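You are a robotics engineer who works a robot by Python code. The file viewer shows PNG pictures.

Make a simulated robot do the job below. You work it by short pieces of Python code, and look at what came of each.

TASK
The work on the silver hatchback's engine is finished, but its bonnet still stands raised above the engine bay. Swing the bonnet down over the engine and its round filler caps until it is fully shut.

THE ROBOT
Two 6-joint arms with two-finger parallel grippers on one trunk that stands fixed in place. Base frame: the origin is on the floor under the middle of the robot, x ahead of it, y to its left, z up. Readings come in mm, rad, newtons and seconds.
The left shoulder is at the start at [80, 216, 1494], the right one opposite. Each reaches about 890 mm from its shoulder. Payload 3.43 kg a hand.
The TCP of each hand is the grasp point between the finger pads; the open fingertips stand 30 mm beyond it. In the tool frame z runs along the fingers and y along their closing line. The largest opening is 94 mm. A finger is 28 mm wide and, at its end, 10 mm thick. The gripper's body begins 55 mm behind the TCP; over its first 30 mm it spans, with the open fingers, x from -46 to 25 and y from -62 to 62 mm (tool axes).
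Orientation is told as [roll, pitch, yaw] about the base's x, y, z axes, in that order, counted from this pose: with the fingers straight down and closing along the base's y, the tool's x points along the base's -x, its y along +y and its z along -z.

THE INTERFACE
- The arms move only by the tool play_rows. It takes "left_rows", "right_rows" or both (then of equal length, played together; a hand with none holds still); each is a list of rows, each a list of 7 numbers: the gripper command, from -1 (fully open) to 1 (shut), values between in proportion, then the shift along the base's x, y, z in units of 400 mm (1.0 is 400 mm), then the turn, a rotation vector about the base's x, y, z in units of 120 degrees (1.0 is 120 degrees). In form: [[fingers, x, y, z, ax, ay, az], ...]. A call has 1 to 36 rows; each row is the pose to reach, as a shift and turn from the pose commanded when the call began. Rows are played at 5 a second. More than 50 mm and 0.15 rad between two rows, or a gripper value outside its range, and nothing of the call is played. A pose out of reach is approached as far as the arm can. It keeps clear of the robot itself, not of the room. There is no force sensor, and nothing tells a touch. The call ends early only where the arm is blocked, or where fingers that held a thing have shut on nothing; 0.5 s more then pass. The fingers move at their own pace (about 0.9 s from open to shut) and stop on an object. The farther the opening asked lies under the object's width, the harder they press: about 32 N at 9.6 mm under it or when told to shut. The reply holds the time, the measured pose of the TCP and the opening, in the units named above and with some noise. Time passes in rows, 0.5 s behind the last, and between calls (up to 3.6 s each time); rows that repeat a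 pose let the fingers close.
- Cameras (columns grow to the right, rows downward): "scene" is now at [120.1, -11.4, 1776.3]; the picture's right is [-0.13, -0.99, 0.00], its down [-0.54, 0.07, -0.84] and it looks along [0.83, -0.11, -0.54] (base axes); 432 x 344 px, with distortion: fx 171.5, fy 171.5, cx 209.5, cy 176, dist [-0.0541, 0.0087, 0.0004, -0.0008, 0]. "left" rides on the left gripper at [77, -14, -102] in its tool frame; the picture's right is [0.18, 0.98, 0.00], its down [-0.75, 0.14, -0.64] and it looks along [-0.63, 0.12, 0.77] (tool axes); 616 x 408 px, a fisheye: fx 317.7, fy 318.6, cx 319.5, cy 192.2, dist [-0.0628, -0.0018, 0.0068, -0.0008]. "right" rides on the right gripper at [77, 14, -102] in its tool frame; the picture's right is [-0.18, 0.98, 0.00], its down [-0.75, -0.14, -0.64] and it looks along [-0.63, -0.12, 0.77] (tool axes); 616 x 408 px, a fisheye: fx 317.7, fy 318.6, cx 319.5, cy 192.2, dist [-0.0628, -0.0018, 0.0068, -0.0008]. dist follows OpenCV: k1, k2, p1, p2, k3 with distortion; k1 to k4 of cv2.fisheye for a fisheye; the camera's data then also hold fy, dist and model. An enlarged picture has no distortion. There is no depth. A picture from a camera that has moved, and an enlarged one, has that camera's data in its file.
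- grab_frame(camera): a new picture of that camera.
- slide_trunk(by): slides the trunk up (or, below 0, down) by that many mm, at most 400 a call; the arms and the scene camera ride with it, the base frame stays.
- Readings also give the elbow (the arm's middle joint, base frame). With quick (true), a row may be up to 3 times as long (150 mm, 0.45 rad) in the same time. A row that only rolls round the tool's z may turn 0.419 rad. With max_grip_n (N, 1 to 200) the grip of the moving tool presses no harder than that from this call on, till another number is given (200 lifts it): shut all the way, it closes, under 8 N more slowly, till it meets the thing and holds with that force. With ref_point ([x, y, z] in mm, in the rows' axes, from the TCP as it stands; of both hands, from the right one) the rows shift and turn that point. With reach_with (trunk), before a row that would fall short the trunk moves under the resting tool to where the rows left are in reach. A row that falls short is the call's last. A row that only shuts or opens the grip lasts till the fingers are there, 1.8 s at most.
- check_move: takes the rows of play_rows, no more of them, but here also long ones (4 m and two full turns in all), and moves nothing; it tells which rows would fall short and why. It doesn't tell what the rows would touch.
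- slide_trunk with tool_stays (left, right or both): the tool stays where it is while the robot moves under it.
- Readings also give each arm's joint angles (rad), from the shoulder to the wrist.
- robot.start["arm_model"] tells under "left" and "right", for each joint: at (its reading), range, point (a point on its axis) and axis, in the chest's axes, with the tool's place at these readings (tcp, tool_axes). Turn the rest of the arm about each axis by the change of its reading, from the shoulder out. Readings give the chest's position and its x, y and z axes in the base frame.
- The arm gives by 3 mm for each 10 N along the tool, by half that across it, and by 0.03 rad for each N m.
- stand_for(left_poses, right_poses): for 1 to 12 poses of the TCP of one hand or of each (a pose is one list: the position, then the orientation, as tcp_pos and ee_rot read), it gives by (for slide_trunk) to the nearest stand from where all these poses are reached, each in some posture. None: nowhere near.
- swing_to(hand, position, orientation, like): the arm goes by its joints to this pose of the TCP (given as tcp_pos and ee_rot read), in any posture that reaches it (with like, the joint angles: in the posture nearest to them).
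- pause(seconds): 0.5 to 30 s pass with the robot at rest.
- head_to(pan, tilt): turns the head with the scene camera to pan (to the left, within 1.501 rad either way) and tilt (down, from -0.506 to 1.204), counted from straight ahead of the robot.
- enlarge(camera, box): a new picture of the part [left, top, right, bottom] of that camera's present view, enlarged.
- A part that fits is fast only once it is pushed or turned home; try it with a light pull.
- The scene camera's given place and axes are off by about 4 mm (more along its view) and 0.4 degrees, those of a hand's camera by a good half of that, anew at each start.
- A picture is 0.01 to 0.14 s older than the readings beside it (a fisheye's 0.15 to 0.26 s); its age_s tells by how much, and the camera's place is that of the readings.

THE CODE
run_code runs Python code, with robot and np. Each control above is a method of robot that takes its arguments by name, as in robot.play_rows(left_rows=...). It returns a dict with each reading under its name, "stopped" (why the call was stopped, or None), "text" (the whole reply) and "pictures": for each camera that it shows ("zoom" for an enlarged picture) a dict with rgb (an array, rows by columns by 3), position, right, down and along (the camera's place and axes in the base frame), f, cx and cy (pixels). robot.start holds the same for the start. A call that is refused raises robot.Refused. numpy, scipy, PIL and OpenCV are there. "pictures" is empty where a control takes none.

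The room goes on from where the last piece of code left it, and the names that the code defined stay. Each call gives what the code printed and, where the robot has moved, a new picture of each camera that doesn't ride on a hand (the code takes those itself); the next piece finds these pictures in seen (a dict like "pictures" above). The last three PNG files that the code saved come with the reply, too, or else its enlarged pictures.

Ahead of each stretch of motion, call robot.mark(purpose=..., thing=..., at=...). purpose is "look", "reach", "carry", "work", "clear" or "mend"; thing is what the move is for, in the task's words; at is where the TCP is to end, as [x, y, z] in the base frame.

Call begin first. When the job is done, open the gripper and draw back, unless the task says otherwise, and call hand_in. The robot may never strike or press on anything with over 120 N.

Request:
begin()

```text
The code runs in /workdir/runs/start0.
time_s: 0.0
left_tcp_pos: [683.3, 215.4, 1170.8]
left_ee_rot: [0.0, 0.001, -0.001]
left_width: 94.1
left_joint angles: [0.0, 0.848, 0.0, 1.136, 0.0, -1.984, 0.0]
left_elbow: [374.3, 216.4, 1283.9]
right_tcp_pos: [681.7, -214.6, 1161.9]
right_ee_rot: [-0.001, 0.0, -0.001]
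right_width: 94.1
right_joint angles: [0.0, 0.841, 0.0, 1.126, 0.0, -1.965, 0.0]
right_elbow: [373.7, -216.3, 1282.0]
trunk travel left (down, up): [-825.0, 15.0]
chest position: [0.5, -1.0, 1493.9]
chest axes: [[1.0, 0.0, -0.0003], [0.0, 1.0, 0.0], [0.0003, 0.0, 1.0]]
head pan, tilt: [-0.127, 0.572]
at 0 s; pictures: scene
```

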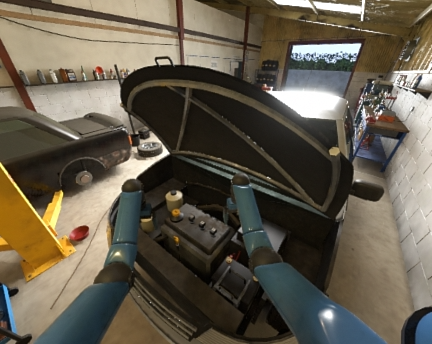

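```python
from PIL import Image
import json
print(robot.start.keys())
print(robot.start['text'])
print(robot.start['arm_model'])
p=robot.start['pictures']['scene']
print({k:v for k,v in p.items() if k!='rgb'})
Image.fromarray(p['rgb']).resize((1296,1032),Image.LANCZOS).save('s.png')
for c in ['left','right']:
    r=robot.grab_frame(camera=c)
    q=r['pictures'][c]
    print({k:v for k,v in q.items() if k!='rgb'})
    Image.fromarray(q['rgb']).resize((1232,816),Image.LANCZOS).save(c+'.png')
```

```text
dict_keys(['stopped', 'text', 'time_s', 'left_tcp_pos', 'left_ee_rot', 'left_width', 'left_joint angles', 'left_elbow', 'right_tcp_pos', 'right_ee_rot', 'right_width', 'right_joint angles', 'right_elbow', 'trunk travel left (down, up)', 'chest position', 'chest axes', 'head pan, tilt', 'pictures', 'arm_model'])
time_s: 0.0
left_tcp_pos: [683.3, 215.4, 1170.8]
left_ee_rot: [0.0, 0.001, -0.001]
left_width: 94.1
left_joint angles: [0.0, 0.848, 0.0, 1.136, 0.0, -1.984, 0.0]
left_elbow: [374.3, 216.4, 1283.9]
right_tcp_pos: [681.7, -214.6, 1161.9]
right_ee_rot: [-0.001, 0.0, -0.001]
right_width: 94.1
right_joint angles: [0.0, 0.841, 0.0, 1.126, 0.0, -1.965, 0.0]
right_elbow: [373.7, -216.3, 1282.0]
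trunk travel left (down, up): [-825.0, 15.0]
chest position: [0.5, -1.0, 1493.9]
chest axes: [[1.0, 0.0, -0.0003], [0.0, 1.0, 0.0], [0.0003, 0.0, 1.0]]
head pan, tilt: [-0.127, 0.572]
{'left': {'at': [0.0, 0.84875, 0.0, 1.13586, 0.0, -1.98444, 0.00052], 'range': [[-1.8675, 1.8675], [-1.15192, 2.16421], [0.0, 0.0], [0.03491, 2.56563], [-2.86234, 2.86234], [-2.00713, 2.00713], [-3.00197, 3.00197]], 'point': [[79.4, 215.6, 102.1], [79.5, 215.6, 0.2], [161.1, 215.6, -71.6], [376.0, 215.6, -211.4], [483.9, 215.6, -204.4], [681.6, 215.6, -117.5], [681.6, 215.6, -187.5]], 'axis': [[-0.0003, 0.0, 1.0], [0.0, -1.0, 0.0], [0.0, 0.0, 0.0], [0.0, -1.0, 0.0], [-0.9155, 0.0, -0.4023], [-0.0001, -1.0, 0.0001], [-0.0004, 0.0001, 1.0]], 'slides': [False, False, False, False, False, False, False], 'tcp': [681.7, 215.6, -322.5], 'tool_axes': [[-1.0, -0.0004, -0.0004], [-0.0004, 1.0, -0.0001], [0.0004, -0.0001, -1.0]]}, 'right': {'at': [0.0, 0.84055, 0.0, 1.12486, 0.0, -1.96542, 0.00035], 'range': [[-1.8675, 1.8675], [-1.15192, 2.16421], [0.0, 0.0], [0.03491, 2.56563], [-2.86234, 2.86234], [-2.00713, 2.00713], [-3.00197, 3.00197]], 'point': [[79.4, -215.6, 102.1], [79.5, -215.6, 0.2], [160.5, -215.6, -72.3], [374.3, -215.6, -213.9], [482.3, -215.6, -208.9], [681.6, -215.6, -125.8], [681.6, -215.6, -195.8]], 'axis': [[0.0003, 0.0, -1.0], [0.0, -1.0, 0.0], [0.0, 0.0, 0.0], [0.0, -1.0, 0.0], [0.923, 0.0, 0.3848], [0.0, -1.0, 0.0], [0.0005, 0.0, -1.0]], 'slides': [False, False, False, False, False, False, False], 'tcp': [681.7, -215.6, -330.8], 'tool_axes': [[-1.0, 0.0003, -0.0005], [0.0003, 1.0, 0.0], [0.0005, 0.0, -1.0]]}}
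{'position': array([ 120.1,  -11.4, 1776.3]), 'right': array([-0.1268, -0.9919,  0.    ]), 'down': array([-0.5378,  0.0687, -0.8403]), 'along': array([ 0.8335, -0.1066, -0.5421]), 'f': 171.5, 'cx': 209.5, 'cy': 176.0, 'fy': 171.5, 'dist': array([-0.0541,  0.0087,  0.0004, -0.0008,  0.    ]), 'model': 'radial', 'age_s': 0.119}
{'position': array([ 605.8,  201.9, 1272.7]), 'right': array([-1.853e-01,  9.827e-01,  9.000e-04]), 'down': array([0.7537, 0.1416, 0.6418]), 'along': array([ 0.6305,  0.1195, -0.7669]), 'f': 317.7, 'cx': 319.5, 'cy': 192.2, 'fy': 318.6, 'dist': array([-0.0628, -0.0018,  0.0068, -0.0008]), 'model': 'fisheye', 'age_s': 0.193}
{'position': array([ 606.2, -202. , 1265.2]), 'right': array([ 1.837e-01,  9.829e-01, -8.000e-04]), 'down': array([ 0.754 , -0.1404,  0.6417]), 'along': array([ 0.6307, -0.1185, -0.7669]), 'f': 317.7, 'cx': 319.5, 'cy': 192.2, 'fy': 318.6, 'dist': array([-0.0628, -0.0018,  0.0068, -0.0008]), 'model': 'fisheye', 'age_s': 0.182}
at 0 s; pictures: s.png, left.png, right.png
```

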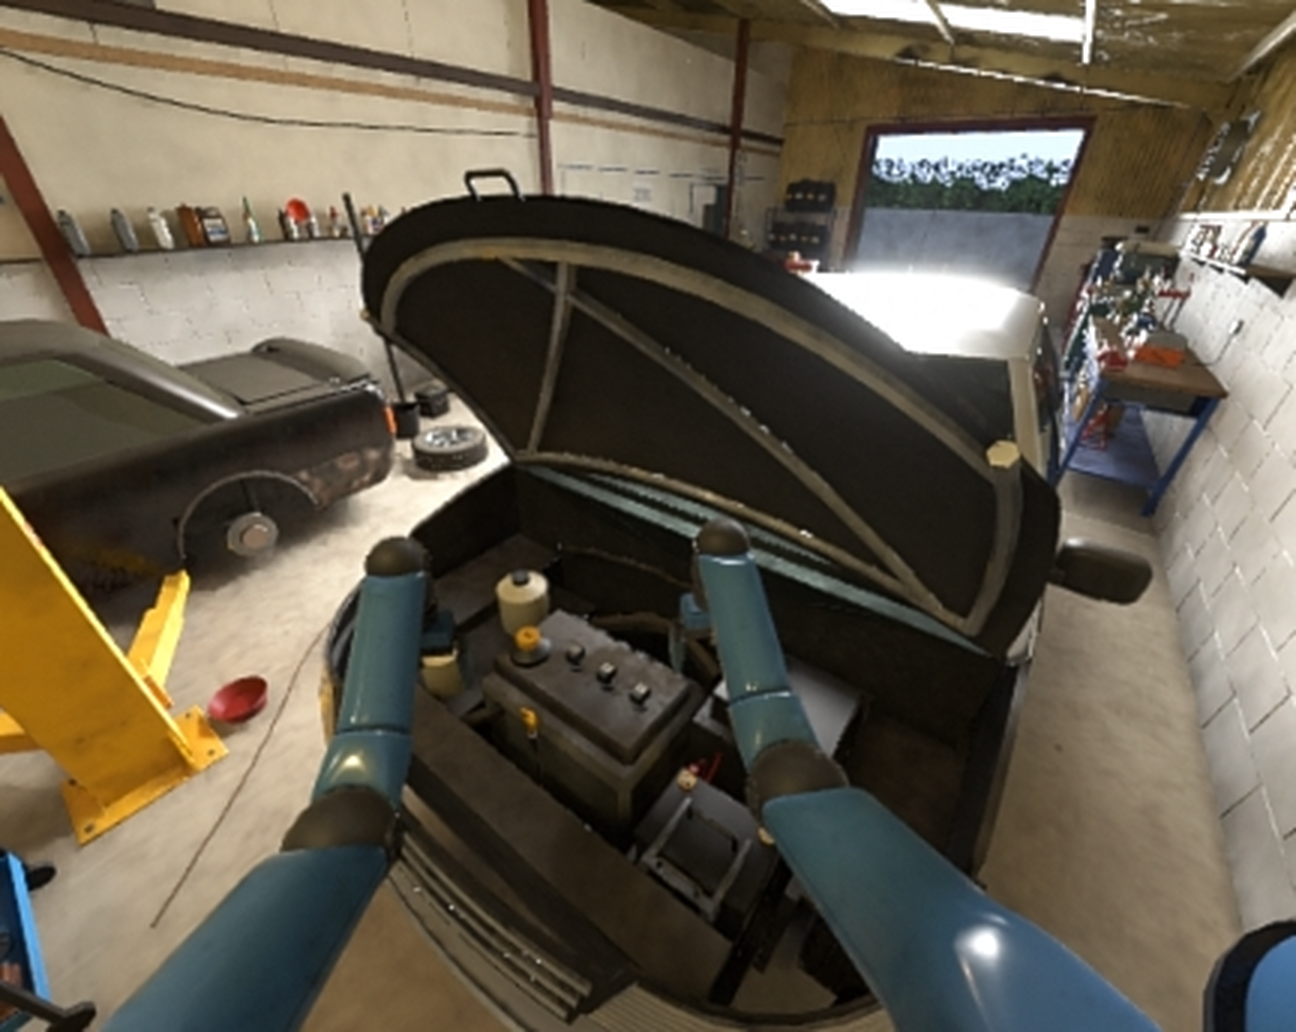

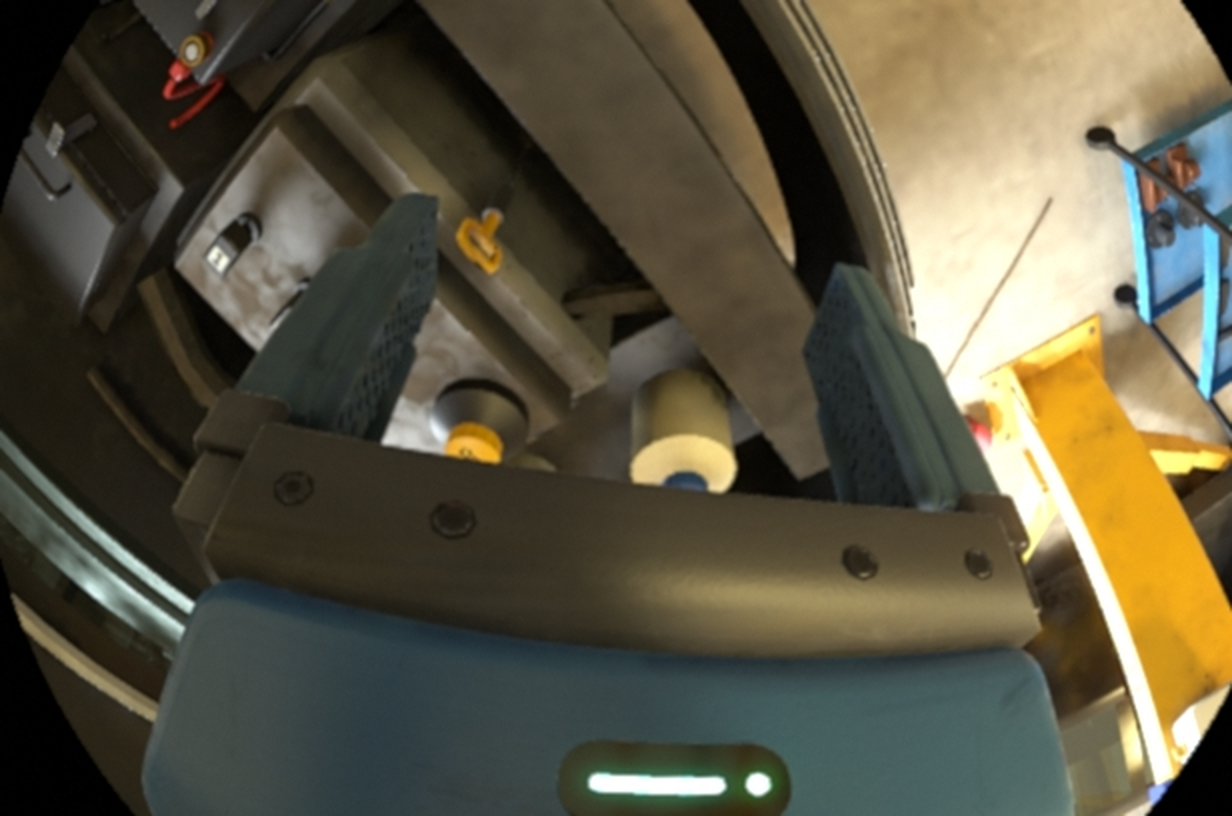

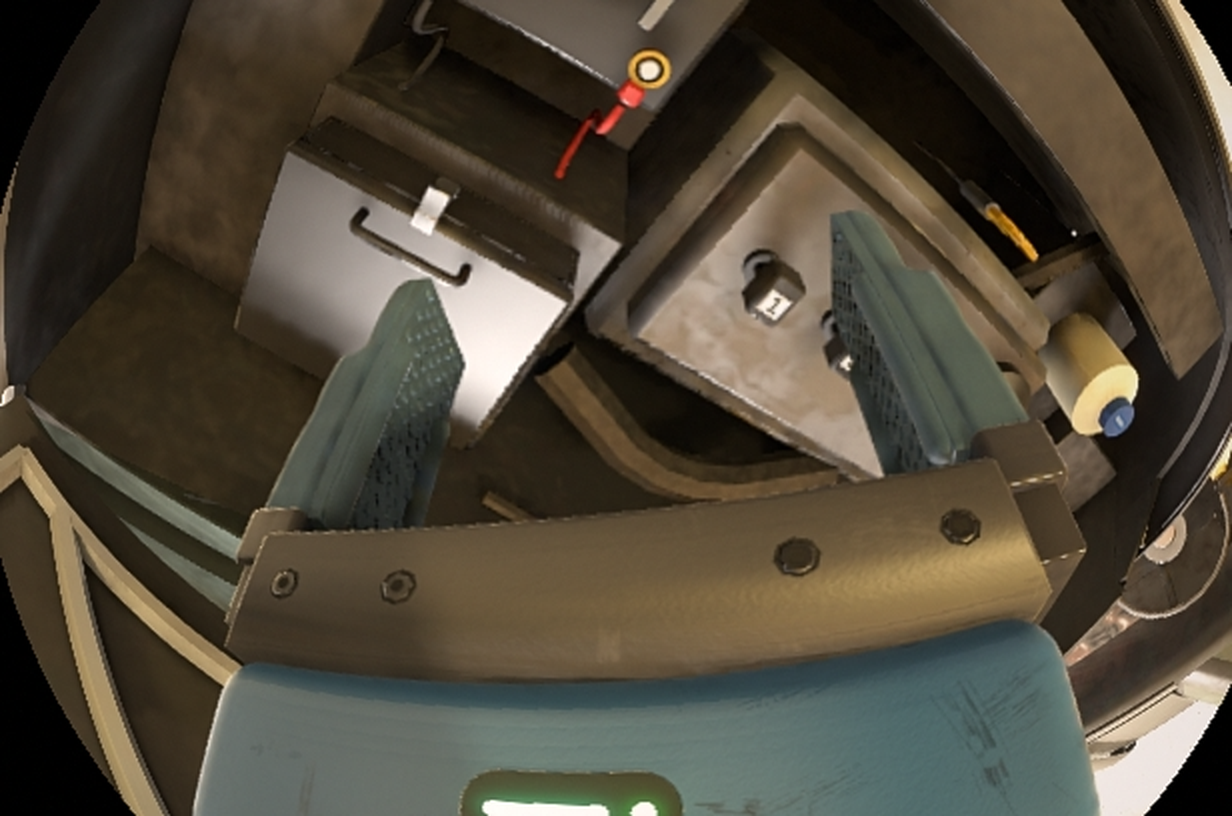

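```python
Z={}
def zoom(name,cam,box):
    r=robot.enlarge(camera=cam,box=box)
    q=r['pictures']['zoom']; Z[name]=q
    print(name,q['rgb'].shape,{k:v for k,v in q.items() if k!='rgb'})
    Image.fromarray(q['rgb']).save(name+'.png')
    return q
S0=robot.start['pictures']['scene']
L0=robot.grab_frame(camera='left')['pictures']['left']
R0=robot.grab_frame(camera='right')['pictures']['right']
zoom('h0','scene',[128,40,200,98]);
zoom('l0','scene',[105,60,235,180]);
zoom('r0','scene',[265,125,395,245]);
```

```text
h0 (343, 432, 3) {'position': array([ 120.1,  -11.4, 1776.3]), 'right': array([-0.1268, -0.9919,  0.    ]), 'down': array([-0.5378,  0.0687, -0.8403]), 'along': array([ 0.8335, -0.1066, -0.5421]), 'f': 929.9, 'cx': 472.3, 'cy': 770.9, 'age_s': 0.119}
l0 (343, 432, 3) {'position': array([ 120.1,  -11.4, 1776.3]), 'right': array([-0.1268, -0.9919,  0.    ]), 'down': array([-0.5378,  0.0687, -0.8403]), 'along': array([ 0.8335, -0.1066, -0.5421]), 'f': 470.0, 'cx': 329.1, 'cy': 331.8, 'age_s': 0.119}
r0 (343, 432, 3) {'position': array([ 120.1,  -11.4, 1776.3]), 'right': array([-0.1268, -0.9919,  0.    ]), 'down': array([-0.5378,  0.0687, -0.8403]), 'along': array([ 0.8335, -0.1066, -0.5421]), 'f': 459.4, 'cx': -124.6, 'cy': 145.9, 'age_s': 0.119}
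at 0 s; pictures: h0.png, l0.png, r0.png
```

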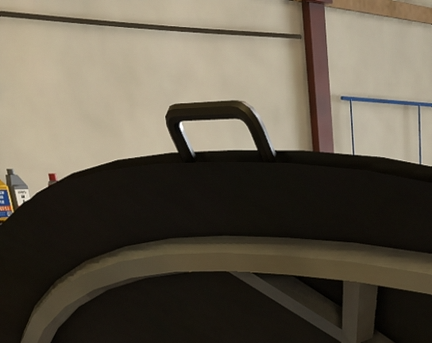

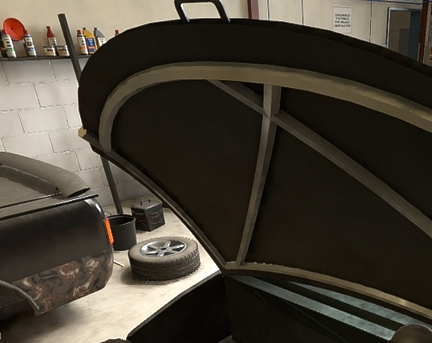

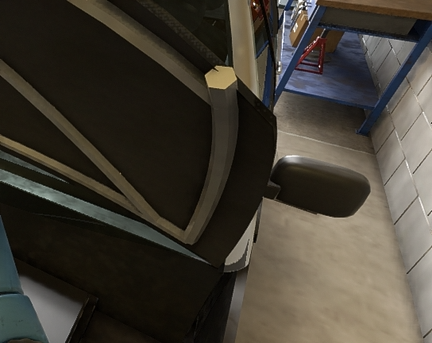

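```python
import cv2
from scipy.spatial.transform import Rotation as Rot
def ray(q,u,v):
    K=np.array([[q['f'],0,q['cx']],[0,q.get('fy',q['f']),q['cy']],[0,0,1.]])
    pt=np.array([[[u,v]]],float)
    if 'dist' in q and q.get('model')=='fisheye':
        x,y=cv2.fisheye.undistortPoints(pt,K,np.array(q['dist'],float))[0,0]
    elif 'dist' in q:
        x,y=cv2.undistortPointsIter(pt,K,np.array(q['dist'],float),None,None,(3,100,1e-9))[0,0]
    else:
        x,y=(u-q['cx'])/q['f'],(v-q['cy'])/q['f']
    d=x*np.array(q['right'])+y*np.array(q['down'])+np.array(q['along'])
    return np.array(q['position'],float),d/np.linalg.norm(d)
def proj(q,P):
    P=np.atleast_2d(np.array(P,float))-np.array(q['position'])
    C=np.stack([P@np.array(q['right']),P@np.array(q['down']),P@np.array(q['along'])],1)
    K=np.array([[q['f'],0,q['cx']],[0,q.get('fy',q['f']),q['cy']],[0,0,1.]])
    if 'dist' in q and q.get('model')=='fisheye':
        r=np.hypot(C[:,0],C[:,1]); th=np.arctan2(r,C[:,2]); k=q['dist']
        td=th*(1+k[0]*th**2+k[1]*th**4+k[2]*th**6+k[3]*th**8)
        return np.stack([K[0,0]*td*C[:,0]/r+K[0,2],K[1,1]*td*C[:,1]/r+K[1,2]],1)
    d=np.array(q['dist'],float) if 'dist' in q else np.zeros(5)
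    return cv2.projectPoints(C,np.zeros(3),np.zeros(3),K,d)[0][:,0]
def tri(*rs):
    A=np.zeros((3,3));b=np.zeros(3)
    for o,d in rs:
        M=np.eye(3)-np.outer(d,d);A+=M;b+=M@o
    P=np.linalg.solve(A,b)
    return P,[float(np.linalg.norm(np.cross(P-o,d))) for o,d in rs]
def zoom(name,cam,box,s=2.5,gamma=0.6):
    r=robot.enlarge(camera=cam,box=box)
    q=r['pictures']['zoom']; Z[name]=q
    im=(255*(q['rgb']/255.)**gamma).astype(np.uint8)
    h,w=im.shape[:2]
    q['s']=s
    print(name,(w,h),q['f'],q['cx'],q['cy'])
    Image.fromarray(im).resize((int(w*s),int(h*s)),Image.LANCZOS).save(name+'.png')
    return q
def zr(name,u,v):
    q=Z[name];s=q.get('s',1)
    return ray(q,(u+.5)/s-.5,(v+.5)/s-.5)
zoom('a1','scene',[290,175,360,235]);
zoom('a2','right',[0,160,130,300],s=2);
zoom('a3','scene',[145,125,215,185]);
```

```text
a1 (432, 343) 936.7 -437.8 5.9
a2 (616, 616) 264.0 566.0 49.6
a3 (432, 343) 970.2 384.9 291.7
at 0 s; pictures: a1.png, a2.png, a3.png
```

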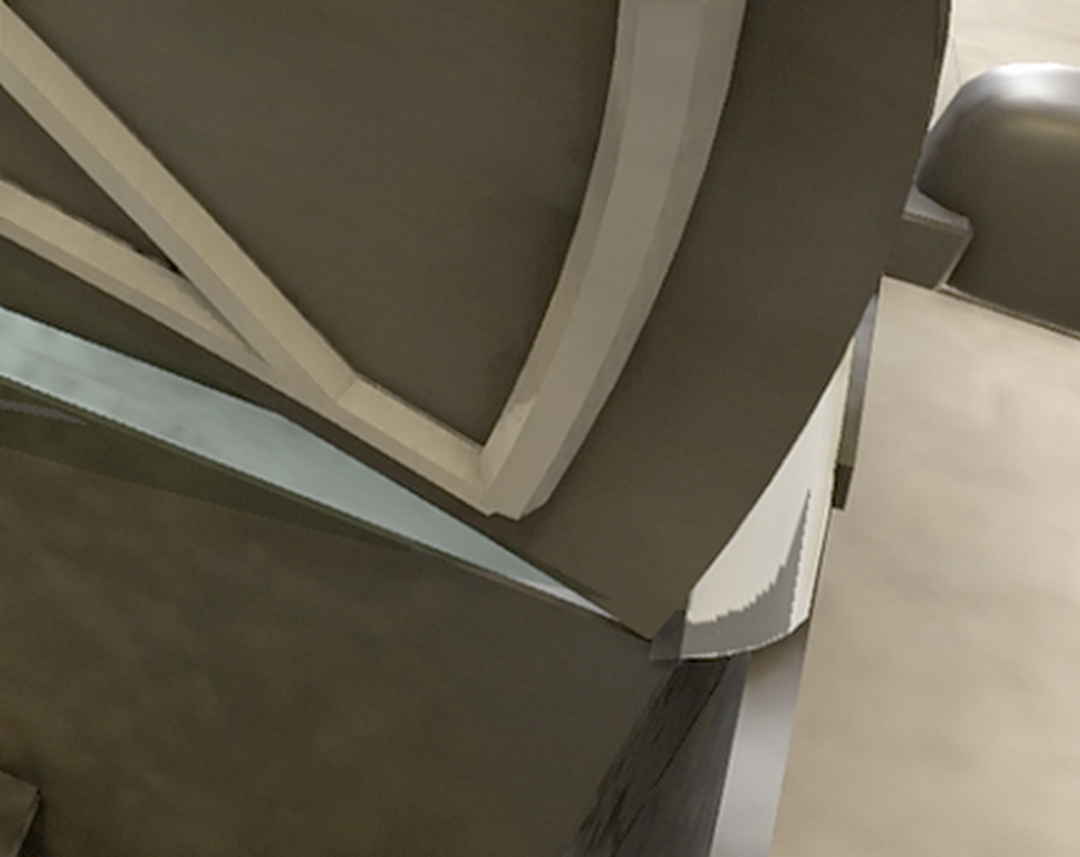

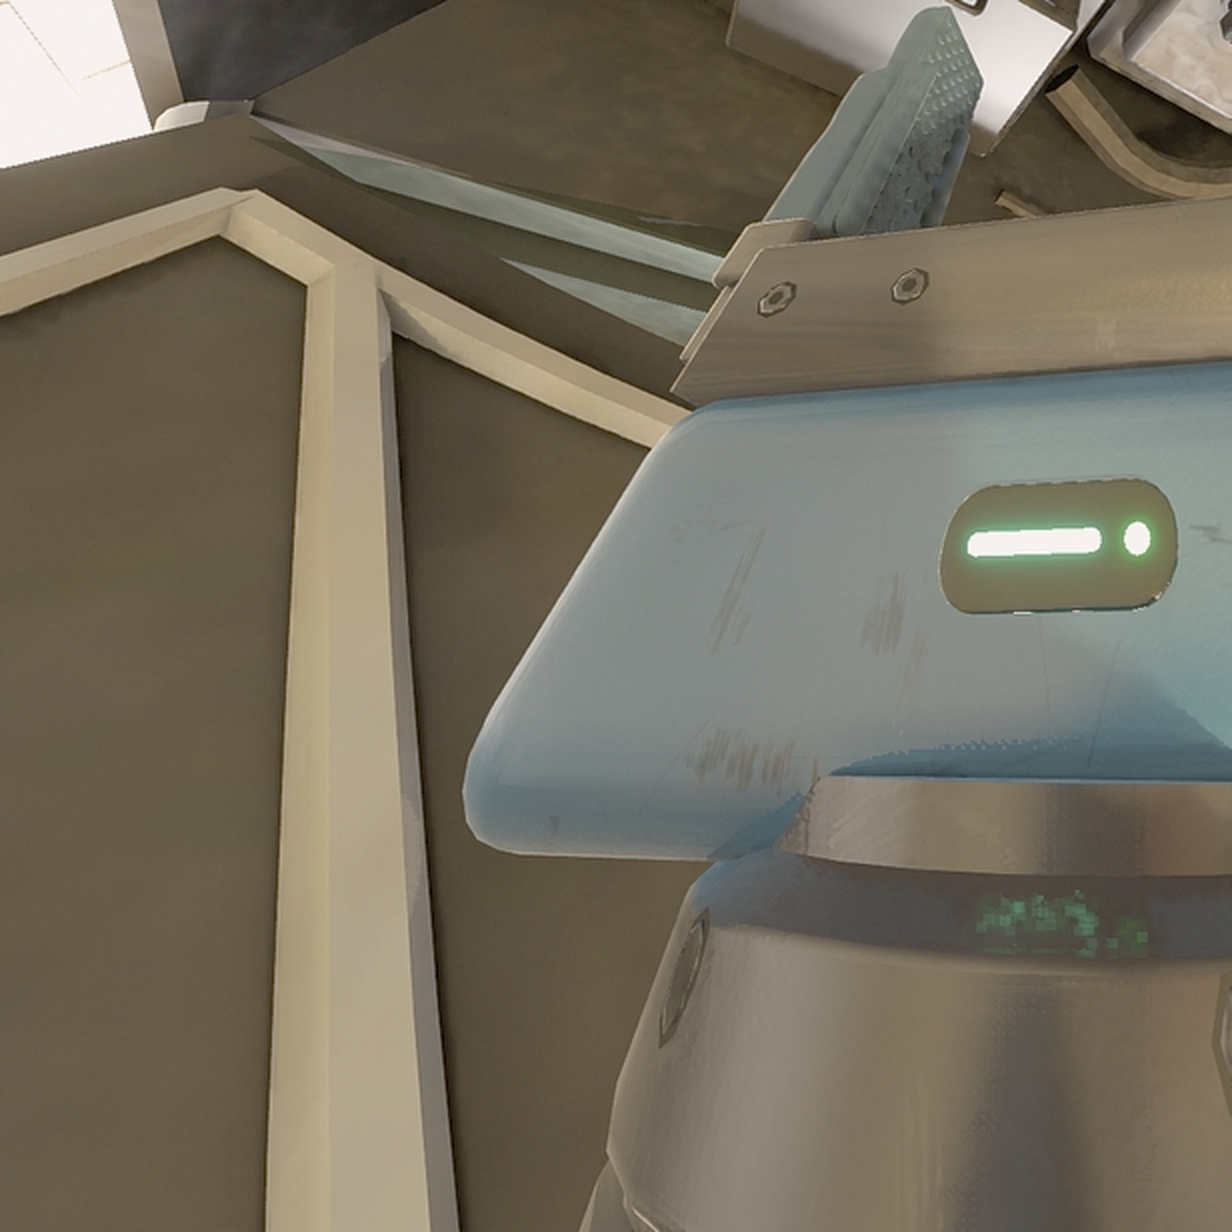

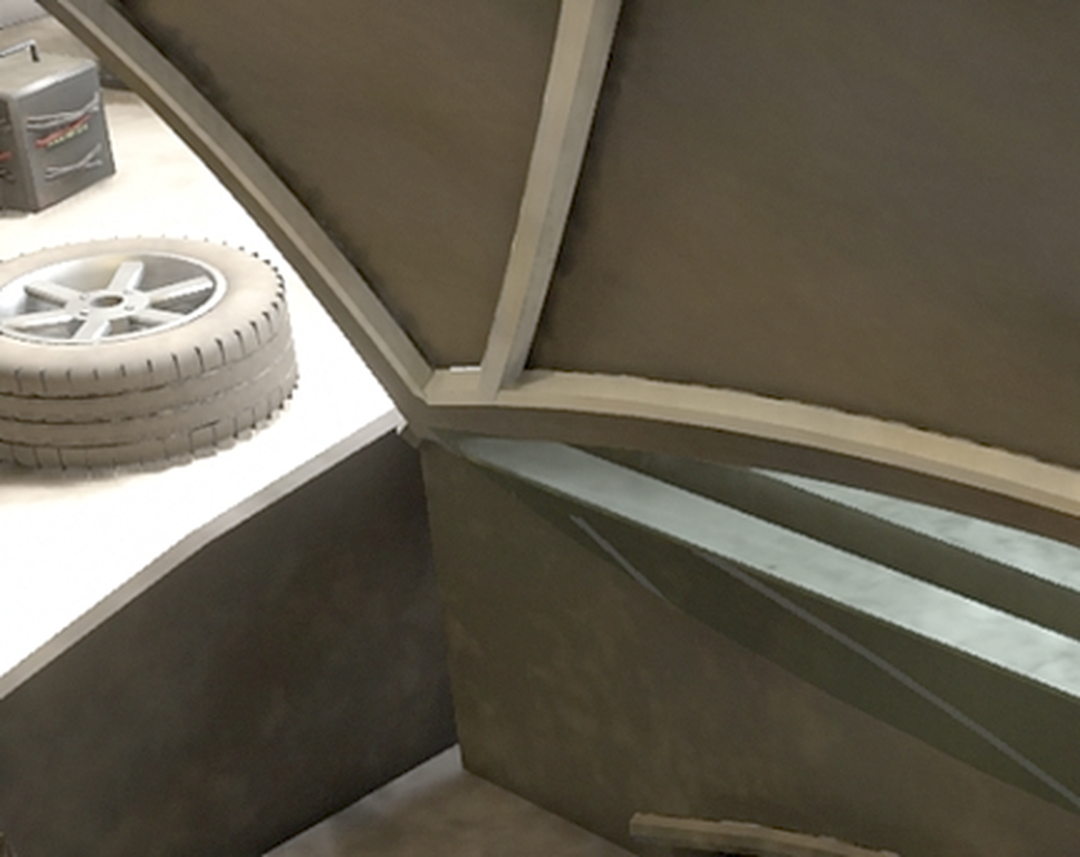

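```python
np.set_printoptions(precision=3,suppress=True)
def atz(r,z):
    o,d=r; return o+d*(z-o[2])/d[2]
c1=tri(zr('a1',652,640),zr('a2',250,113));print(c1)
c1b=tri(zr('a1',650,659),zr('a2',254,100));print(c1b)
c2=tri(zr('a1',484,446),zr('a2',220,236));print(c2)
c3=tri(zr('a1',355,372),zr('a2',307,285));print(c3)
c4=tri(zr('a1',487,514),zr('a2',256,189));print(c4)
l1=atz(zr('a3',420,447),c1b[0][2]);print(l1, l1-c1b[0],np.linalg.norm(l1-c1b[0]))
l2=atz(zr('a3',436,369),c2[0][2]);print(l2,l2-c2[0],np.linalg.norm(l2-c2[0]))
zoom('b1','scene',[310,130,358,170]);
zoom('b2','scene',[105,80,160,125]);
zoom('b3','scene',[140,45,205,105]);
```

```text
(array([ 735.892, -867.774,  983.017]), [0.6618267591643786, 0.6618267591642116])
(array([ 729.927, -864.541,  977.121]), [1.2179333422774983, 1.2179333422773386])
(array([ 762.717, -767.665, 1083.641]), [2.146152447599222, 2.146152447599482])
(array([ 794.651, -724.757, 1101.213]), [2.625302470070885, 2.6253024700705248])
(array([ 752.808, -772.896, 1054.527]), [1.0666609927797477, 1.0666609927798614])
[1784.189  181.967  977.121] [1054.263 1046.507    0.   ] 1485.4788061401232
[1683.18   152.516 1083.641] [920.463 920.181   0.   ] 1301.531634375061
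b1 (432, 343) 1400.9 -837.7 393.2
b2 (432, 343) 1226.5 781.3 711.3
b3 (432, 343) 911.7 419.7 724.1
at 0 s; pictures: b1.png, b2.png, b3.png
```

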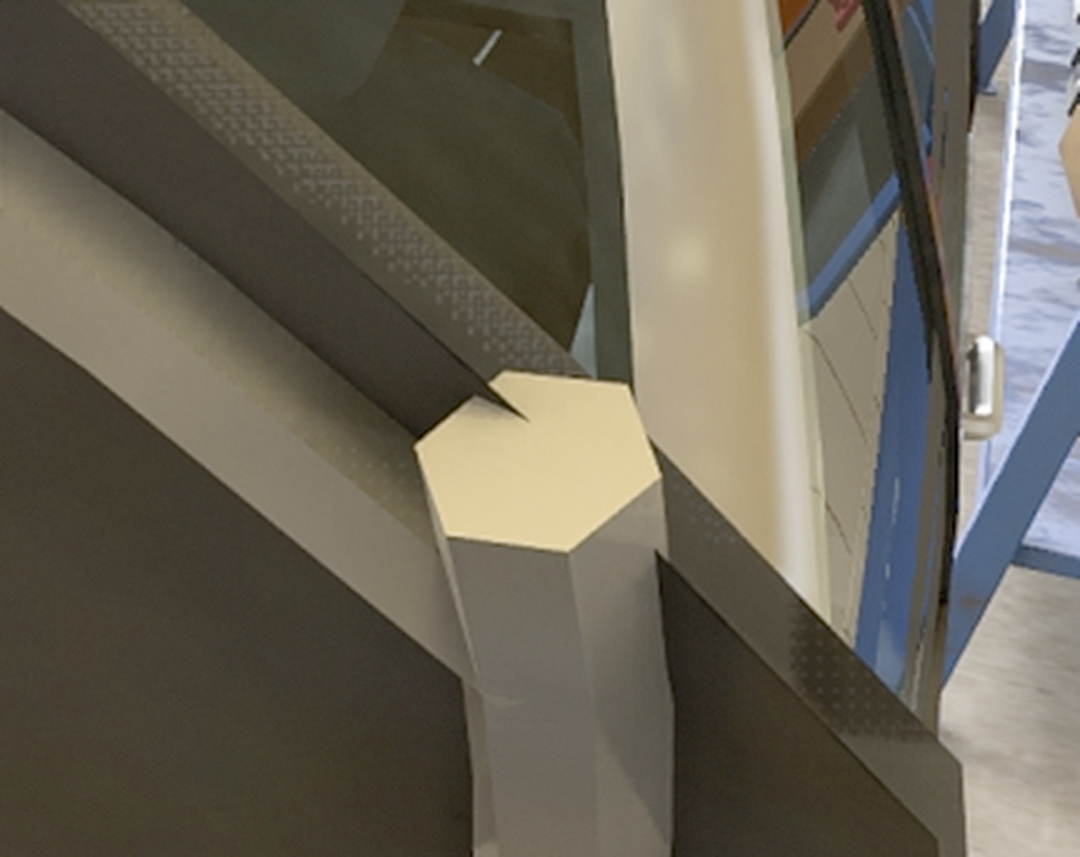

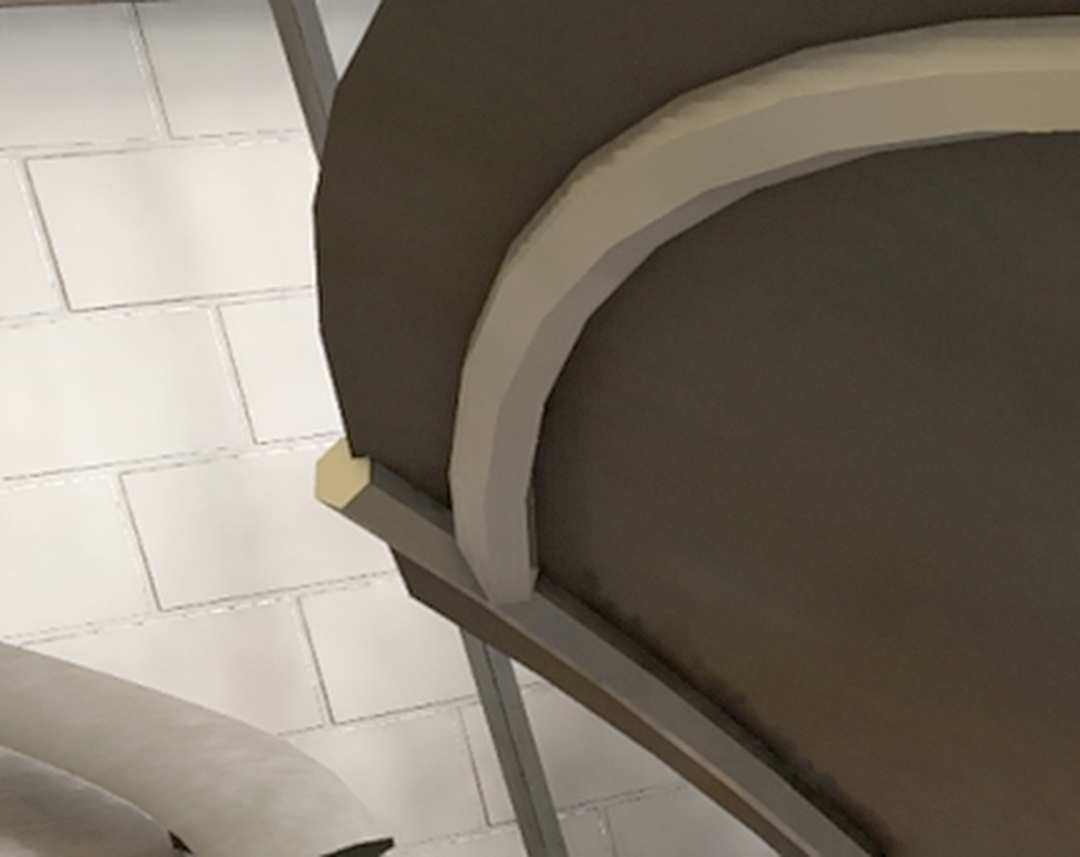

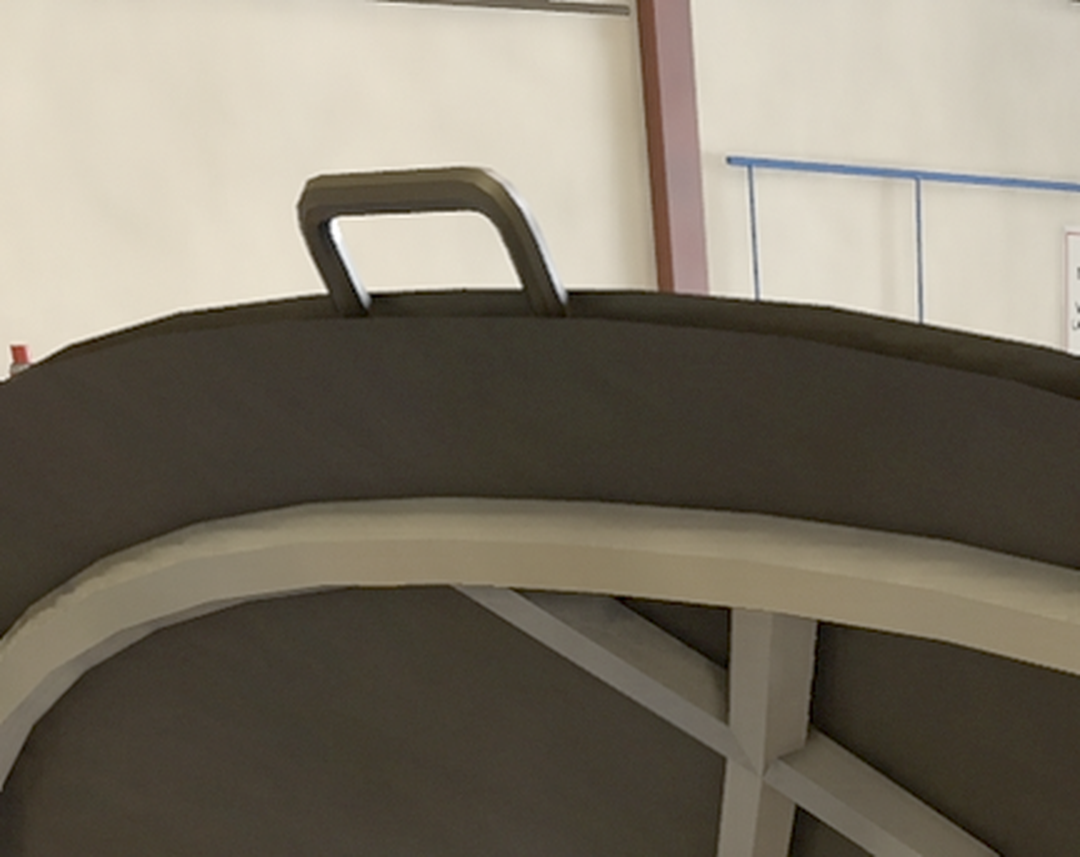

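```python
ang=np.radians(44.9)
A=np.array([np.cos(ang),np.sin(ang),0]); F=np.array([-np.sin(ang),np.cos(ang),0]); U=np.array([0,0,1.])
M=(l1+c1b[0])/2; M2=(l2+c2[0])/2
print(M,M@A,M2@A)
def car(P): P=np.array(P)-M; return np.array([P@A,P@F,P@U])
def atA(r,a=0):
    o,d=r; return o+d*((M-o)@A+a)/(d@A)
# symmetric pair
def sym(r1,r2):
    o,d=r2
    o2=o-2*((o-M)@A)*A; d2=d-2*(d@A)*A
    return tri(r1,(o2,d2))
s=sym(zr('b1',538,461),zr('b2',343,474));print(s,car(s[0]))
s=sym(zr('b1',962,765),zr('b2',410,595));print(s,car(s[0]))
for n,a,b in [('corner',(492,188),(312,195)),('foot',(551,315),(354,315))]:
    s=sym(zr('b3',*a),zr('b3',*b));print(n,s,car(s[0]))
H=atA(zr('b3',400,192));print(H,car(H),np.linalg.norm(car(H)),np.degrees(np.arctan2(car(H)[2],car(H)[1])))
X=atA(zr('b3',763,770));print(X,car(X))
zoom('c1','scene',[100,200,290,344]);
zoom('c2','left',[330,0,520,190],s=1.6);
zoom('c3','scene',[90,150,200,260]);
```

```text
[1257.058 -341.287  977.121] 649.5193687922447 649.1550564628742
(array([ 510.382, -422.497, 1577.213]), [0.3806885105715783, 0.3806885105711666]) [-586.224  469.533  600.092]
(array([ 498.137, -499.596, 1525.855]), [5.269400080114524, 5.269400080114568]) [-649.319  423.565  548.734]
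corner (array([ 828.268,   38.179, 1808.488]), [0.2522287816497008, 0.2522287816494824]) [-35.874 571.462 831.367]
foot (array([ 833.422,   27.061, 1782.037]), [0.19381811710410451, 0.19381811710389238]) [-40.072 559.948 804.916]
[ 853.854   63.327 1808.415] [  0.    571.214 831.294] 1008.6304123653708 55.505522410707
[ 938.055  -21.169 1658.054] [ -0.    451.928 680.933]
c1 (432, 343) 366.9 248.9 -45.5
c2 (616, 616) 672.9 -22.4 615.1
c3 (432, 343) 517.5 416.9 80.5
at 0 s; pictures: c1.png, c2.png, c3.png
```

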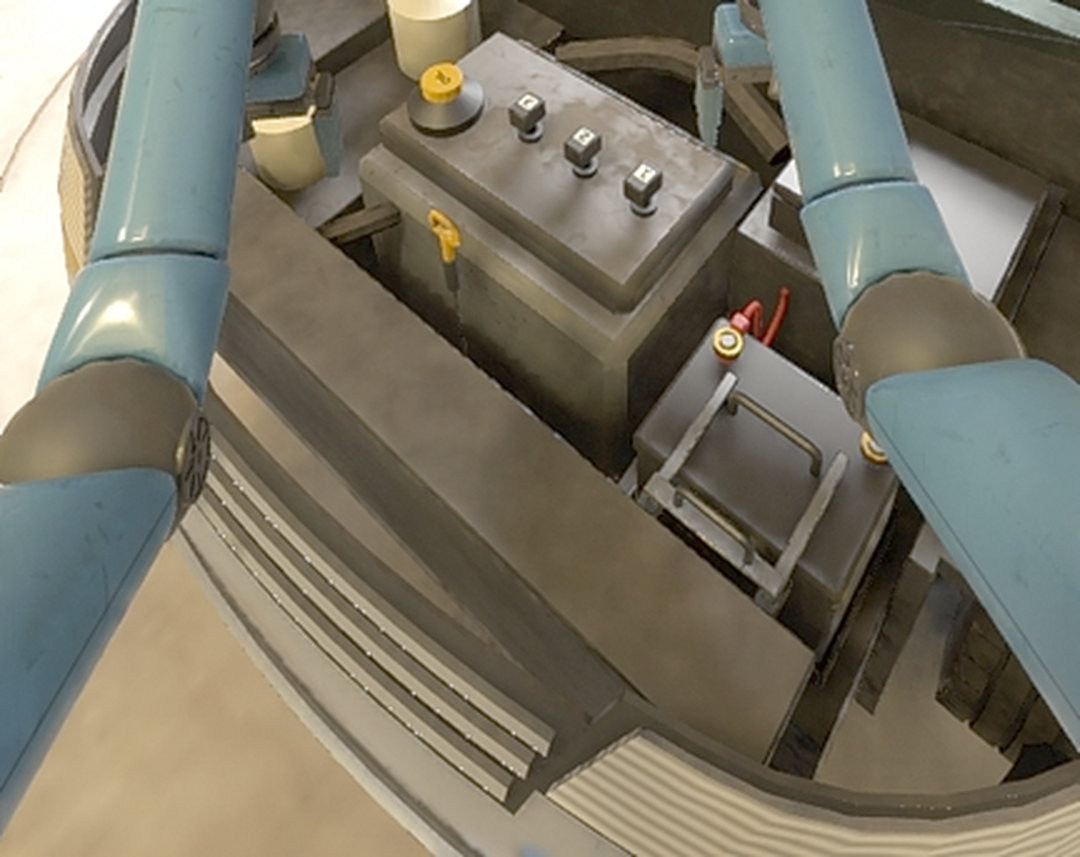

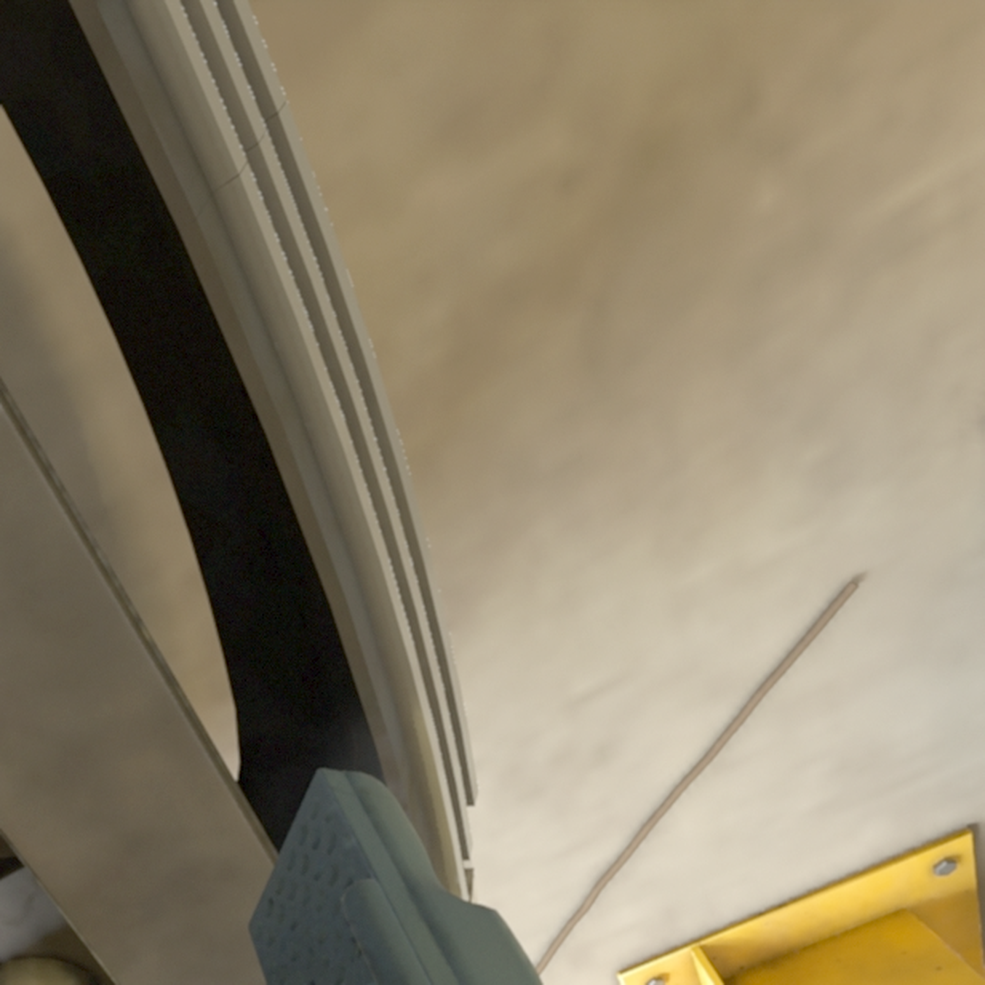

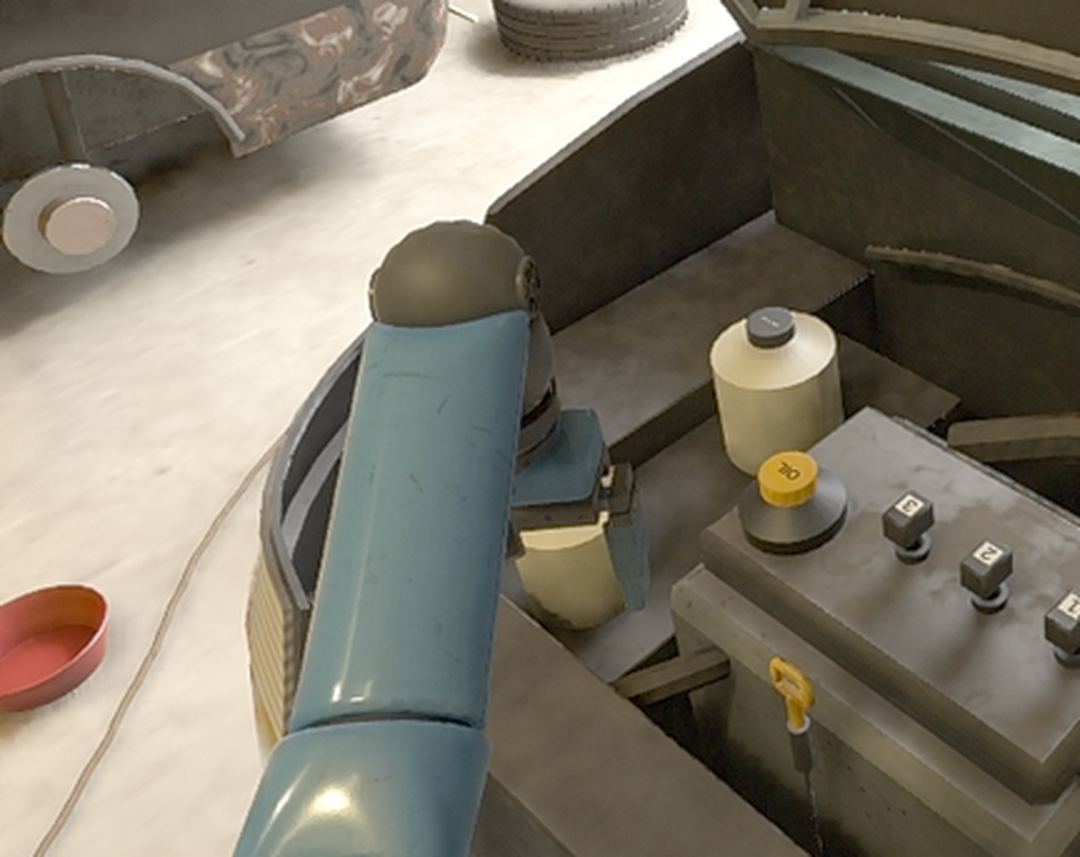

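```python
from scipy.optimize import least_squares
AM=robot.start['arm_model']
CH=np.array(robot.start['chest position'],float)
def fk(h,q,ch=None):
    ch=CH if ch is None else ch
    m=AM[h]; R=np.eye(3); t=np.zeros(3); pts=[]
    for i in range(7):
        p=np.array(m['point'][i]); ax=np.array(m['axis'][i],float)
        pts.append(R@p+t+ch)
        if np.linalg.norm(ax)<.5: continue
        Ri=Rot.from_rotvec(ax/np.linalg.norm(ax)*(q[i]-m['at'][i])).as_matrix()
        t=R@(p-Ri@p)+t; R=R@Ri
    return R@np.array(m['tcp'])+t+ch, R@np.array(m['tool_axes']).T, np.array(pts)
idx=[0,1,3,4,5,6]
def ik(h,P,R,q0,ch=None):
    rg=np.array(AM[h]['range'])[idx]
    def f(x):
        q=np.zeros(7);q[idx]=x
        p,r,_=fk(h,q,ch)
        return np.r_[p-P,300*Rot.from_matrix(r@R.T).as_rotvec()]
    s=least_squares(f,np.clip(np.array(q0)[idx],rg[:,0]+1e-4,rg[:,1]-1e-4),bounds=(rg[:,0],rg[:,1]))
    q=np.zeros(7);q[idx]=s.x
    return q,np.linalg.norm(s.fun)
RB=np.diag([-1.,1,-1])
def R_of(rpy): return Rot.from_euler('xyz',rpy).as_matrix()@RB
def rpy_of(R): return Rot.from_matrix(R@RB).as_euler('xyz')
def toolR(skew,pitch):
    s,p=np.radians([skew,pitch])
    n=-F*np.cos(p)-U*np.sin(p); y=U*np.cos(p)-F*np.sin(p)
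    z=n*np.cos(s)+A*np.sin(s)
    return np.stack([np.cross(y,z),y,z],1)
def base(c): return M+c[0]*A+c[1]*F+c[2]*U
# wall
for uv in [(387,175),(400,240),(411,305)]: print('wall',car(atz(ray(S0,*uv),0)))
# grille top edge
for uv in [(215,192),(245,168),(246,150)]:
    r=zr('c2',*uv)
    for z in [760,790,820,850]:
        P=atz(r,z); print(uv,z,car(P),(proj(Z['c1'],P)[0]+.5)*2.5-.5)
for a in [650,680,700]: 
    P=car(atA(zr('c3',489,213),a));print('fender',P,np.hypot(P[1],P[2]),np.degrees(np.arctan2(P[2],P[1])))
qL=np.array(robot.start['left_joint angles'])
for sk in [0,10,15,20,25,30]:
    for pt in [-15,-10,-5,0,5,10]:
        R=toolR(sk,pt); q,e=ik('left',H-15*R[:,2],R,[0,1.7,0,.6,.5,-.6,-1.5])
        print(sk,pt,q,round(e,1))
```

```text
wall [-1724.148 -3394.479  -977.121]
wall [-1700.833 -1439.932  -977.121]
wall [-1681.144  -552.2    -977.121]
(215, 192) 760 [   2.921  906.44  -217.121] [254.54  483.537]
(215, 192) 790 [  -1.808  902.813 -187.121] [253.955 468.942]
(215, 192) 820 [  -6.536  899.187 -157.121] [253.348 453.819]
(215, 192) 850 [ -11.265  895.561 -127.121] [252.719 438.139]
(245, 168) 760 [   2.631  919.095 -217.121] [243.667 494.522]
(245, 168) 790 [  -2.081  914.728 -187.121] [243.535 479.334]
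(245, 168) 820 [  -6.793  910.361 -157.121] [243.398 463.61 ]
(245, 168) 850 [ -11.504  905.994 -127.121] [243.256 447.32 ]
(246, 150) 760 [  -2.139  921.7   -217.121] [244.104 499.975]
(246, 150) 790 [  -6.571  917.181 -187.121] [243.953 484.491]
(246, 150) 820 [ -11.004  912.662 -157.121] [243.796 468.465]
(246, 150) 850 [ -15.436  908.143 -127.121] [243.634 451.869]
fender [650.    464.677   9.801] 464.77998089270653 1.2082751554541804
fender [680.    450.651  -9.571] 450.7526227763418 -1.2166231525985238
fender [700.    441.301 -22.485] 441.87303184347024 -2.916769333772321
0 -15 [-0.001  1.707  0.     0.545  1.247 -0.805 -2.438] 0.0
0 -10 [ 0.004  1.781  0.     0.445  1.185 -0.857 -2.413] 0.0
0 -5 [ 0.006  1.913  0.     0.218  1.173 -0.876 -2.471] 1.8
0 0 [ 0.005  1.938  0.     0.218  1.069 -0.932 -2.391] 8.8
0 5 [ 0.002  1.96   0.     0.218  0.978 -0.99  -2.324] 16.9
0 10 [-0.003  1.981  0.     0.218  0.896 -1.048 -2.268] 26.1
10 -15 [-0.05   1.593  0.     0.823  0.854 -0.744 -2.068] 0.0
10 -10 [-0.045  1.643  0.     0.774  0.802 -0.824 -2.045] 0.0
10 -5 [-0.043  1.705  0.     0.699  0.761 -0.892 -2.04 ] 0.0
10 0 [-0.042  1.783  0.     0.587  0.731 -0.944 -2.055] 0.0
10 5 [-0.043  1.907  0.     0.371  0.721 -0.95  -2.113] 0.0
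10 10 [-0.047  2.     0.     0.218  0.687 -0.962 -2.141] 7.9
15 -15 [-0.078  1.565  0.     0.899  0.663 -0.731 -1.911] 0.0
15 -10 [-0.074  1.612  0.     0.856  0.626 -0.816 -1.905] 0.0
15 -5 [-0.071  1.668  0.     0.792  0.596 -0.89  -1.911] 0.0
15 0 [-0.07   1.736  0.     0.702  0.571 -0.951 -1.928] 0.0
15 5 [-0.071  1.822  0.     0.568  0.55  -0.988 -1.96 ] 0.0
15 10 [-0.074  2.007  0.     0.218  0.564 -0.923 -2.061] 0.4
20 -15 [-0.108  1.548  0.     0.951  0.474 -0.728 -1.765] 0.0
20 -10 [-0.104  1.593  0.     0.912  0.454 -0.814 -1.778] 0.0
20 -5 [-0.101  1.645  0.     0.855  0.435 -0.891 -1.797] 0.0
20 0 [-0.1    1.706  0.     0.777  0.418 -0.955 -1.822] 0.0
20 5 [-0.101  1.781  0.     0.667  0.4   -1.002 -1.853] 0.0
20 10 [-0.104  1.883  0.     0.493  0.385 -1.013 -1.898] 0.0
25 -15 [-0.14   1.539  0.     0.984  0.29  -0.732 -1.629] 0.0
25 -10 [-0.136  1.582  0.     0.948  0.285 -0.818 -1.661] 0.0
25 -5 [-0.133  1.631  0.     0.895  0.277 -0.894 -1.693] 0.0
25 0 [-0.133  1.688  0.     0.824  0.268 -0.959 -1.727] 0.0
25 5 [-0.133  1.756  0.     0.727  0.255 -1.008 -1.763] 0.0
25 10 [-0.136  1.841  0.     0.588  0.241 -1.033 -1.804] 0.0
30 -15 [-0.172  1.537  0.     0.999  0.11  -0.742 -1.502] 0.0
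30 -10 [-0.169  1.578  0.     0.965  0.119 -0.824 -1.55 ] 0.0
30 -5 [-0.166  1.625  0.     0.916  0.122 -0.898 -1.596] 0.0
30 0 [-0.166  1.679  0.     0.85   0.119 -0.961 -1.639] 0.0
30 5 [-0.166  1.741  0.     0.761  0.112 -1.011 -1.682] 0.0
30 10 [-0.169  1.818  0.     0.639  0.101 -1.04  -1.723] 0.0
at 0 s; pictures: none, as the robot has not moved
```

```python
zoom('d1','scene',[180,280,260,344]);
zoom('d2','scene',[300,160,380,300]);
zoom('d3','left',[270,0,420,60],s=1.6);
```

```text
d1 (432, 343) 829.1 161.2 -512.5
d2 (432, 343) 392.3 -99.1 38.6
d3 (616, 616) 1063.9 197.5 944.7
at 0 s; pictures: d1.png, d2.png, d3.png
```

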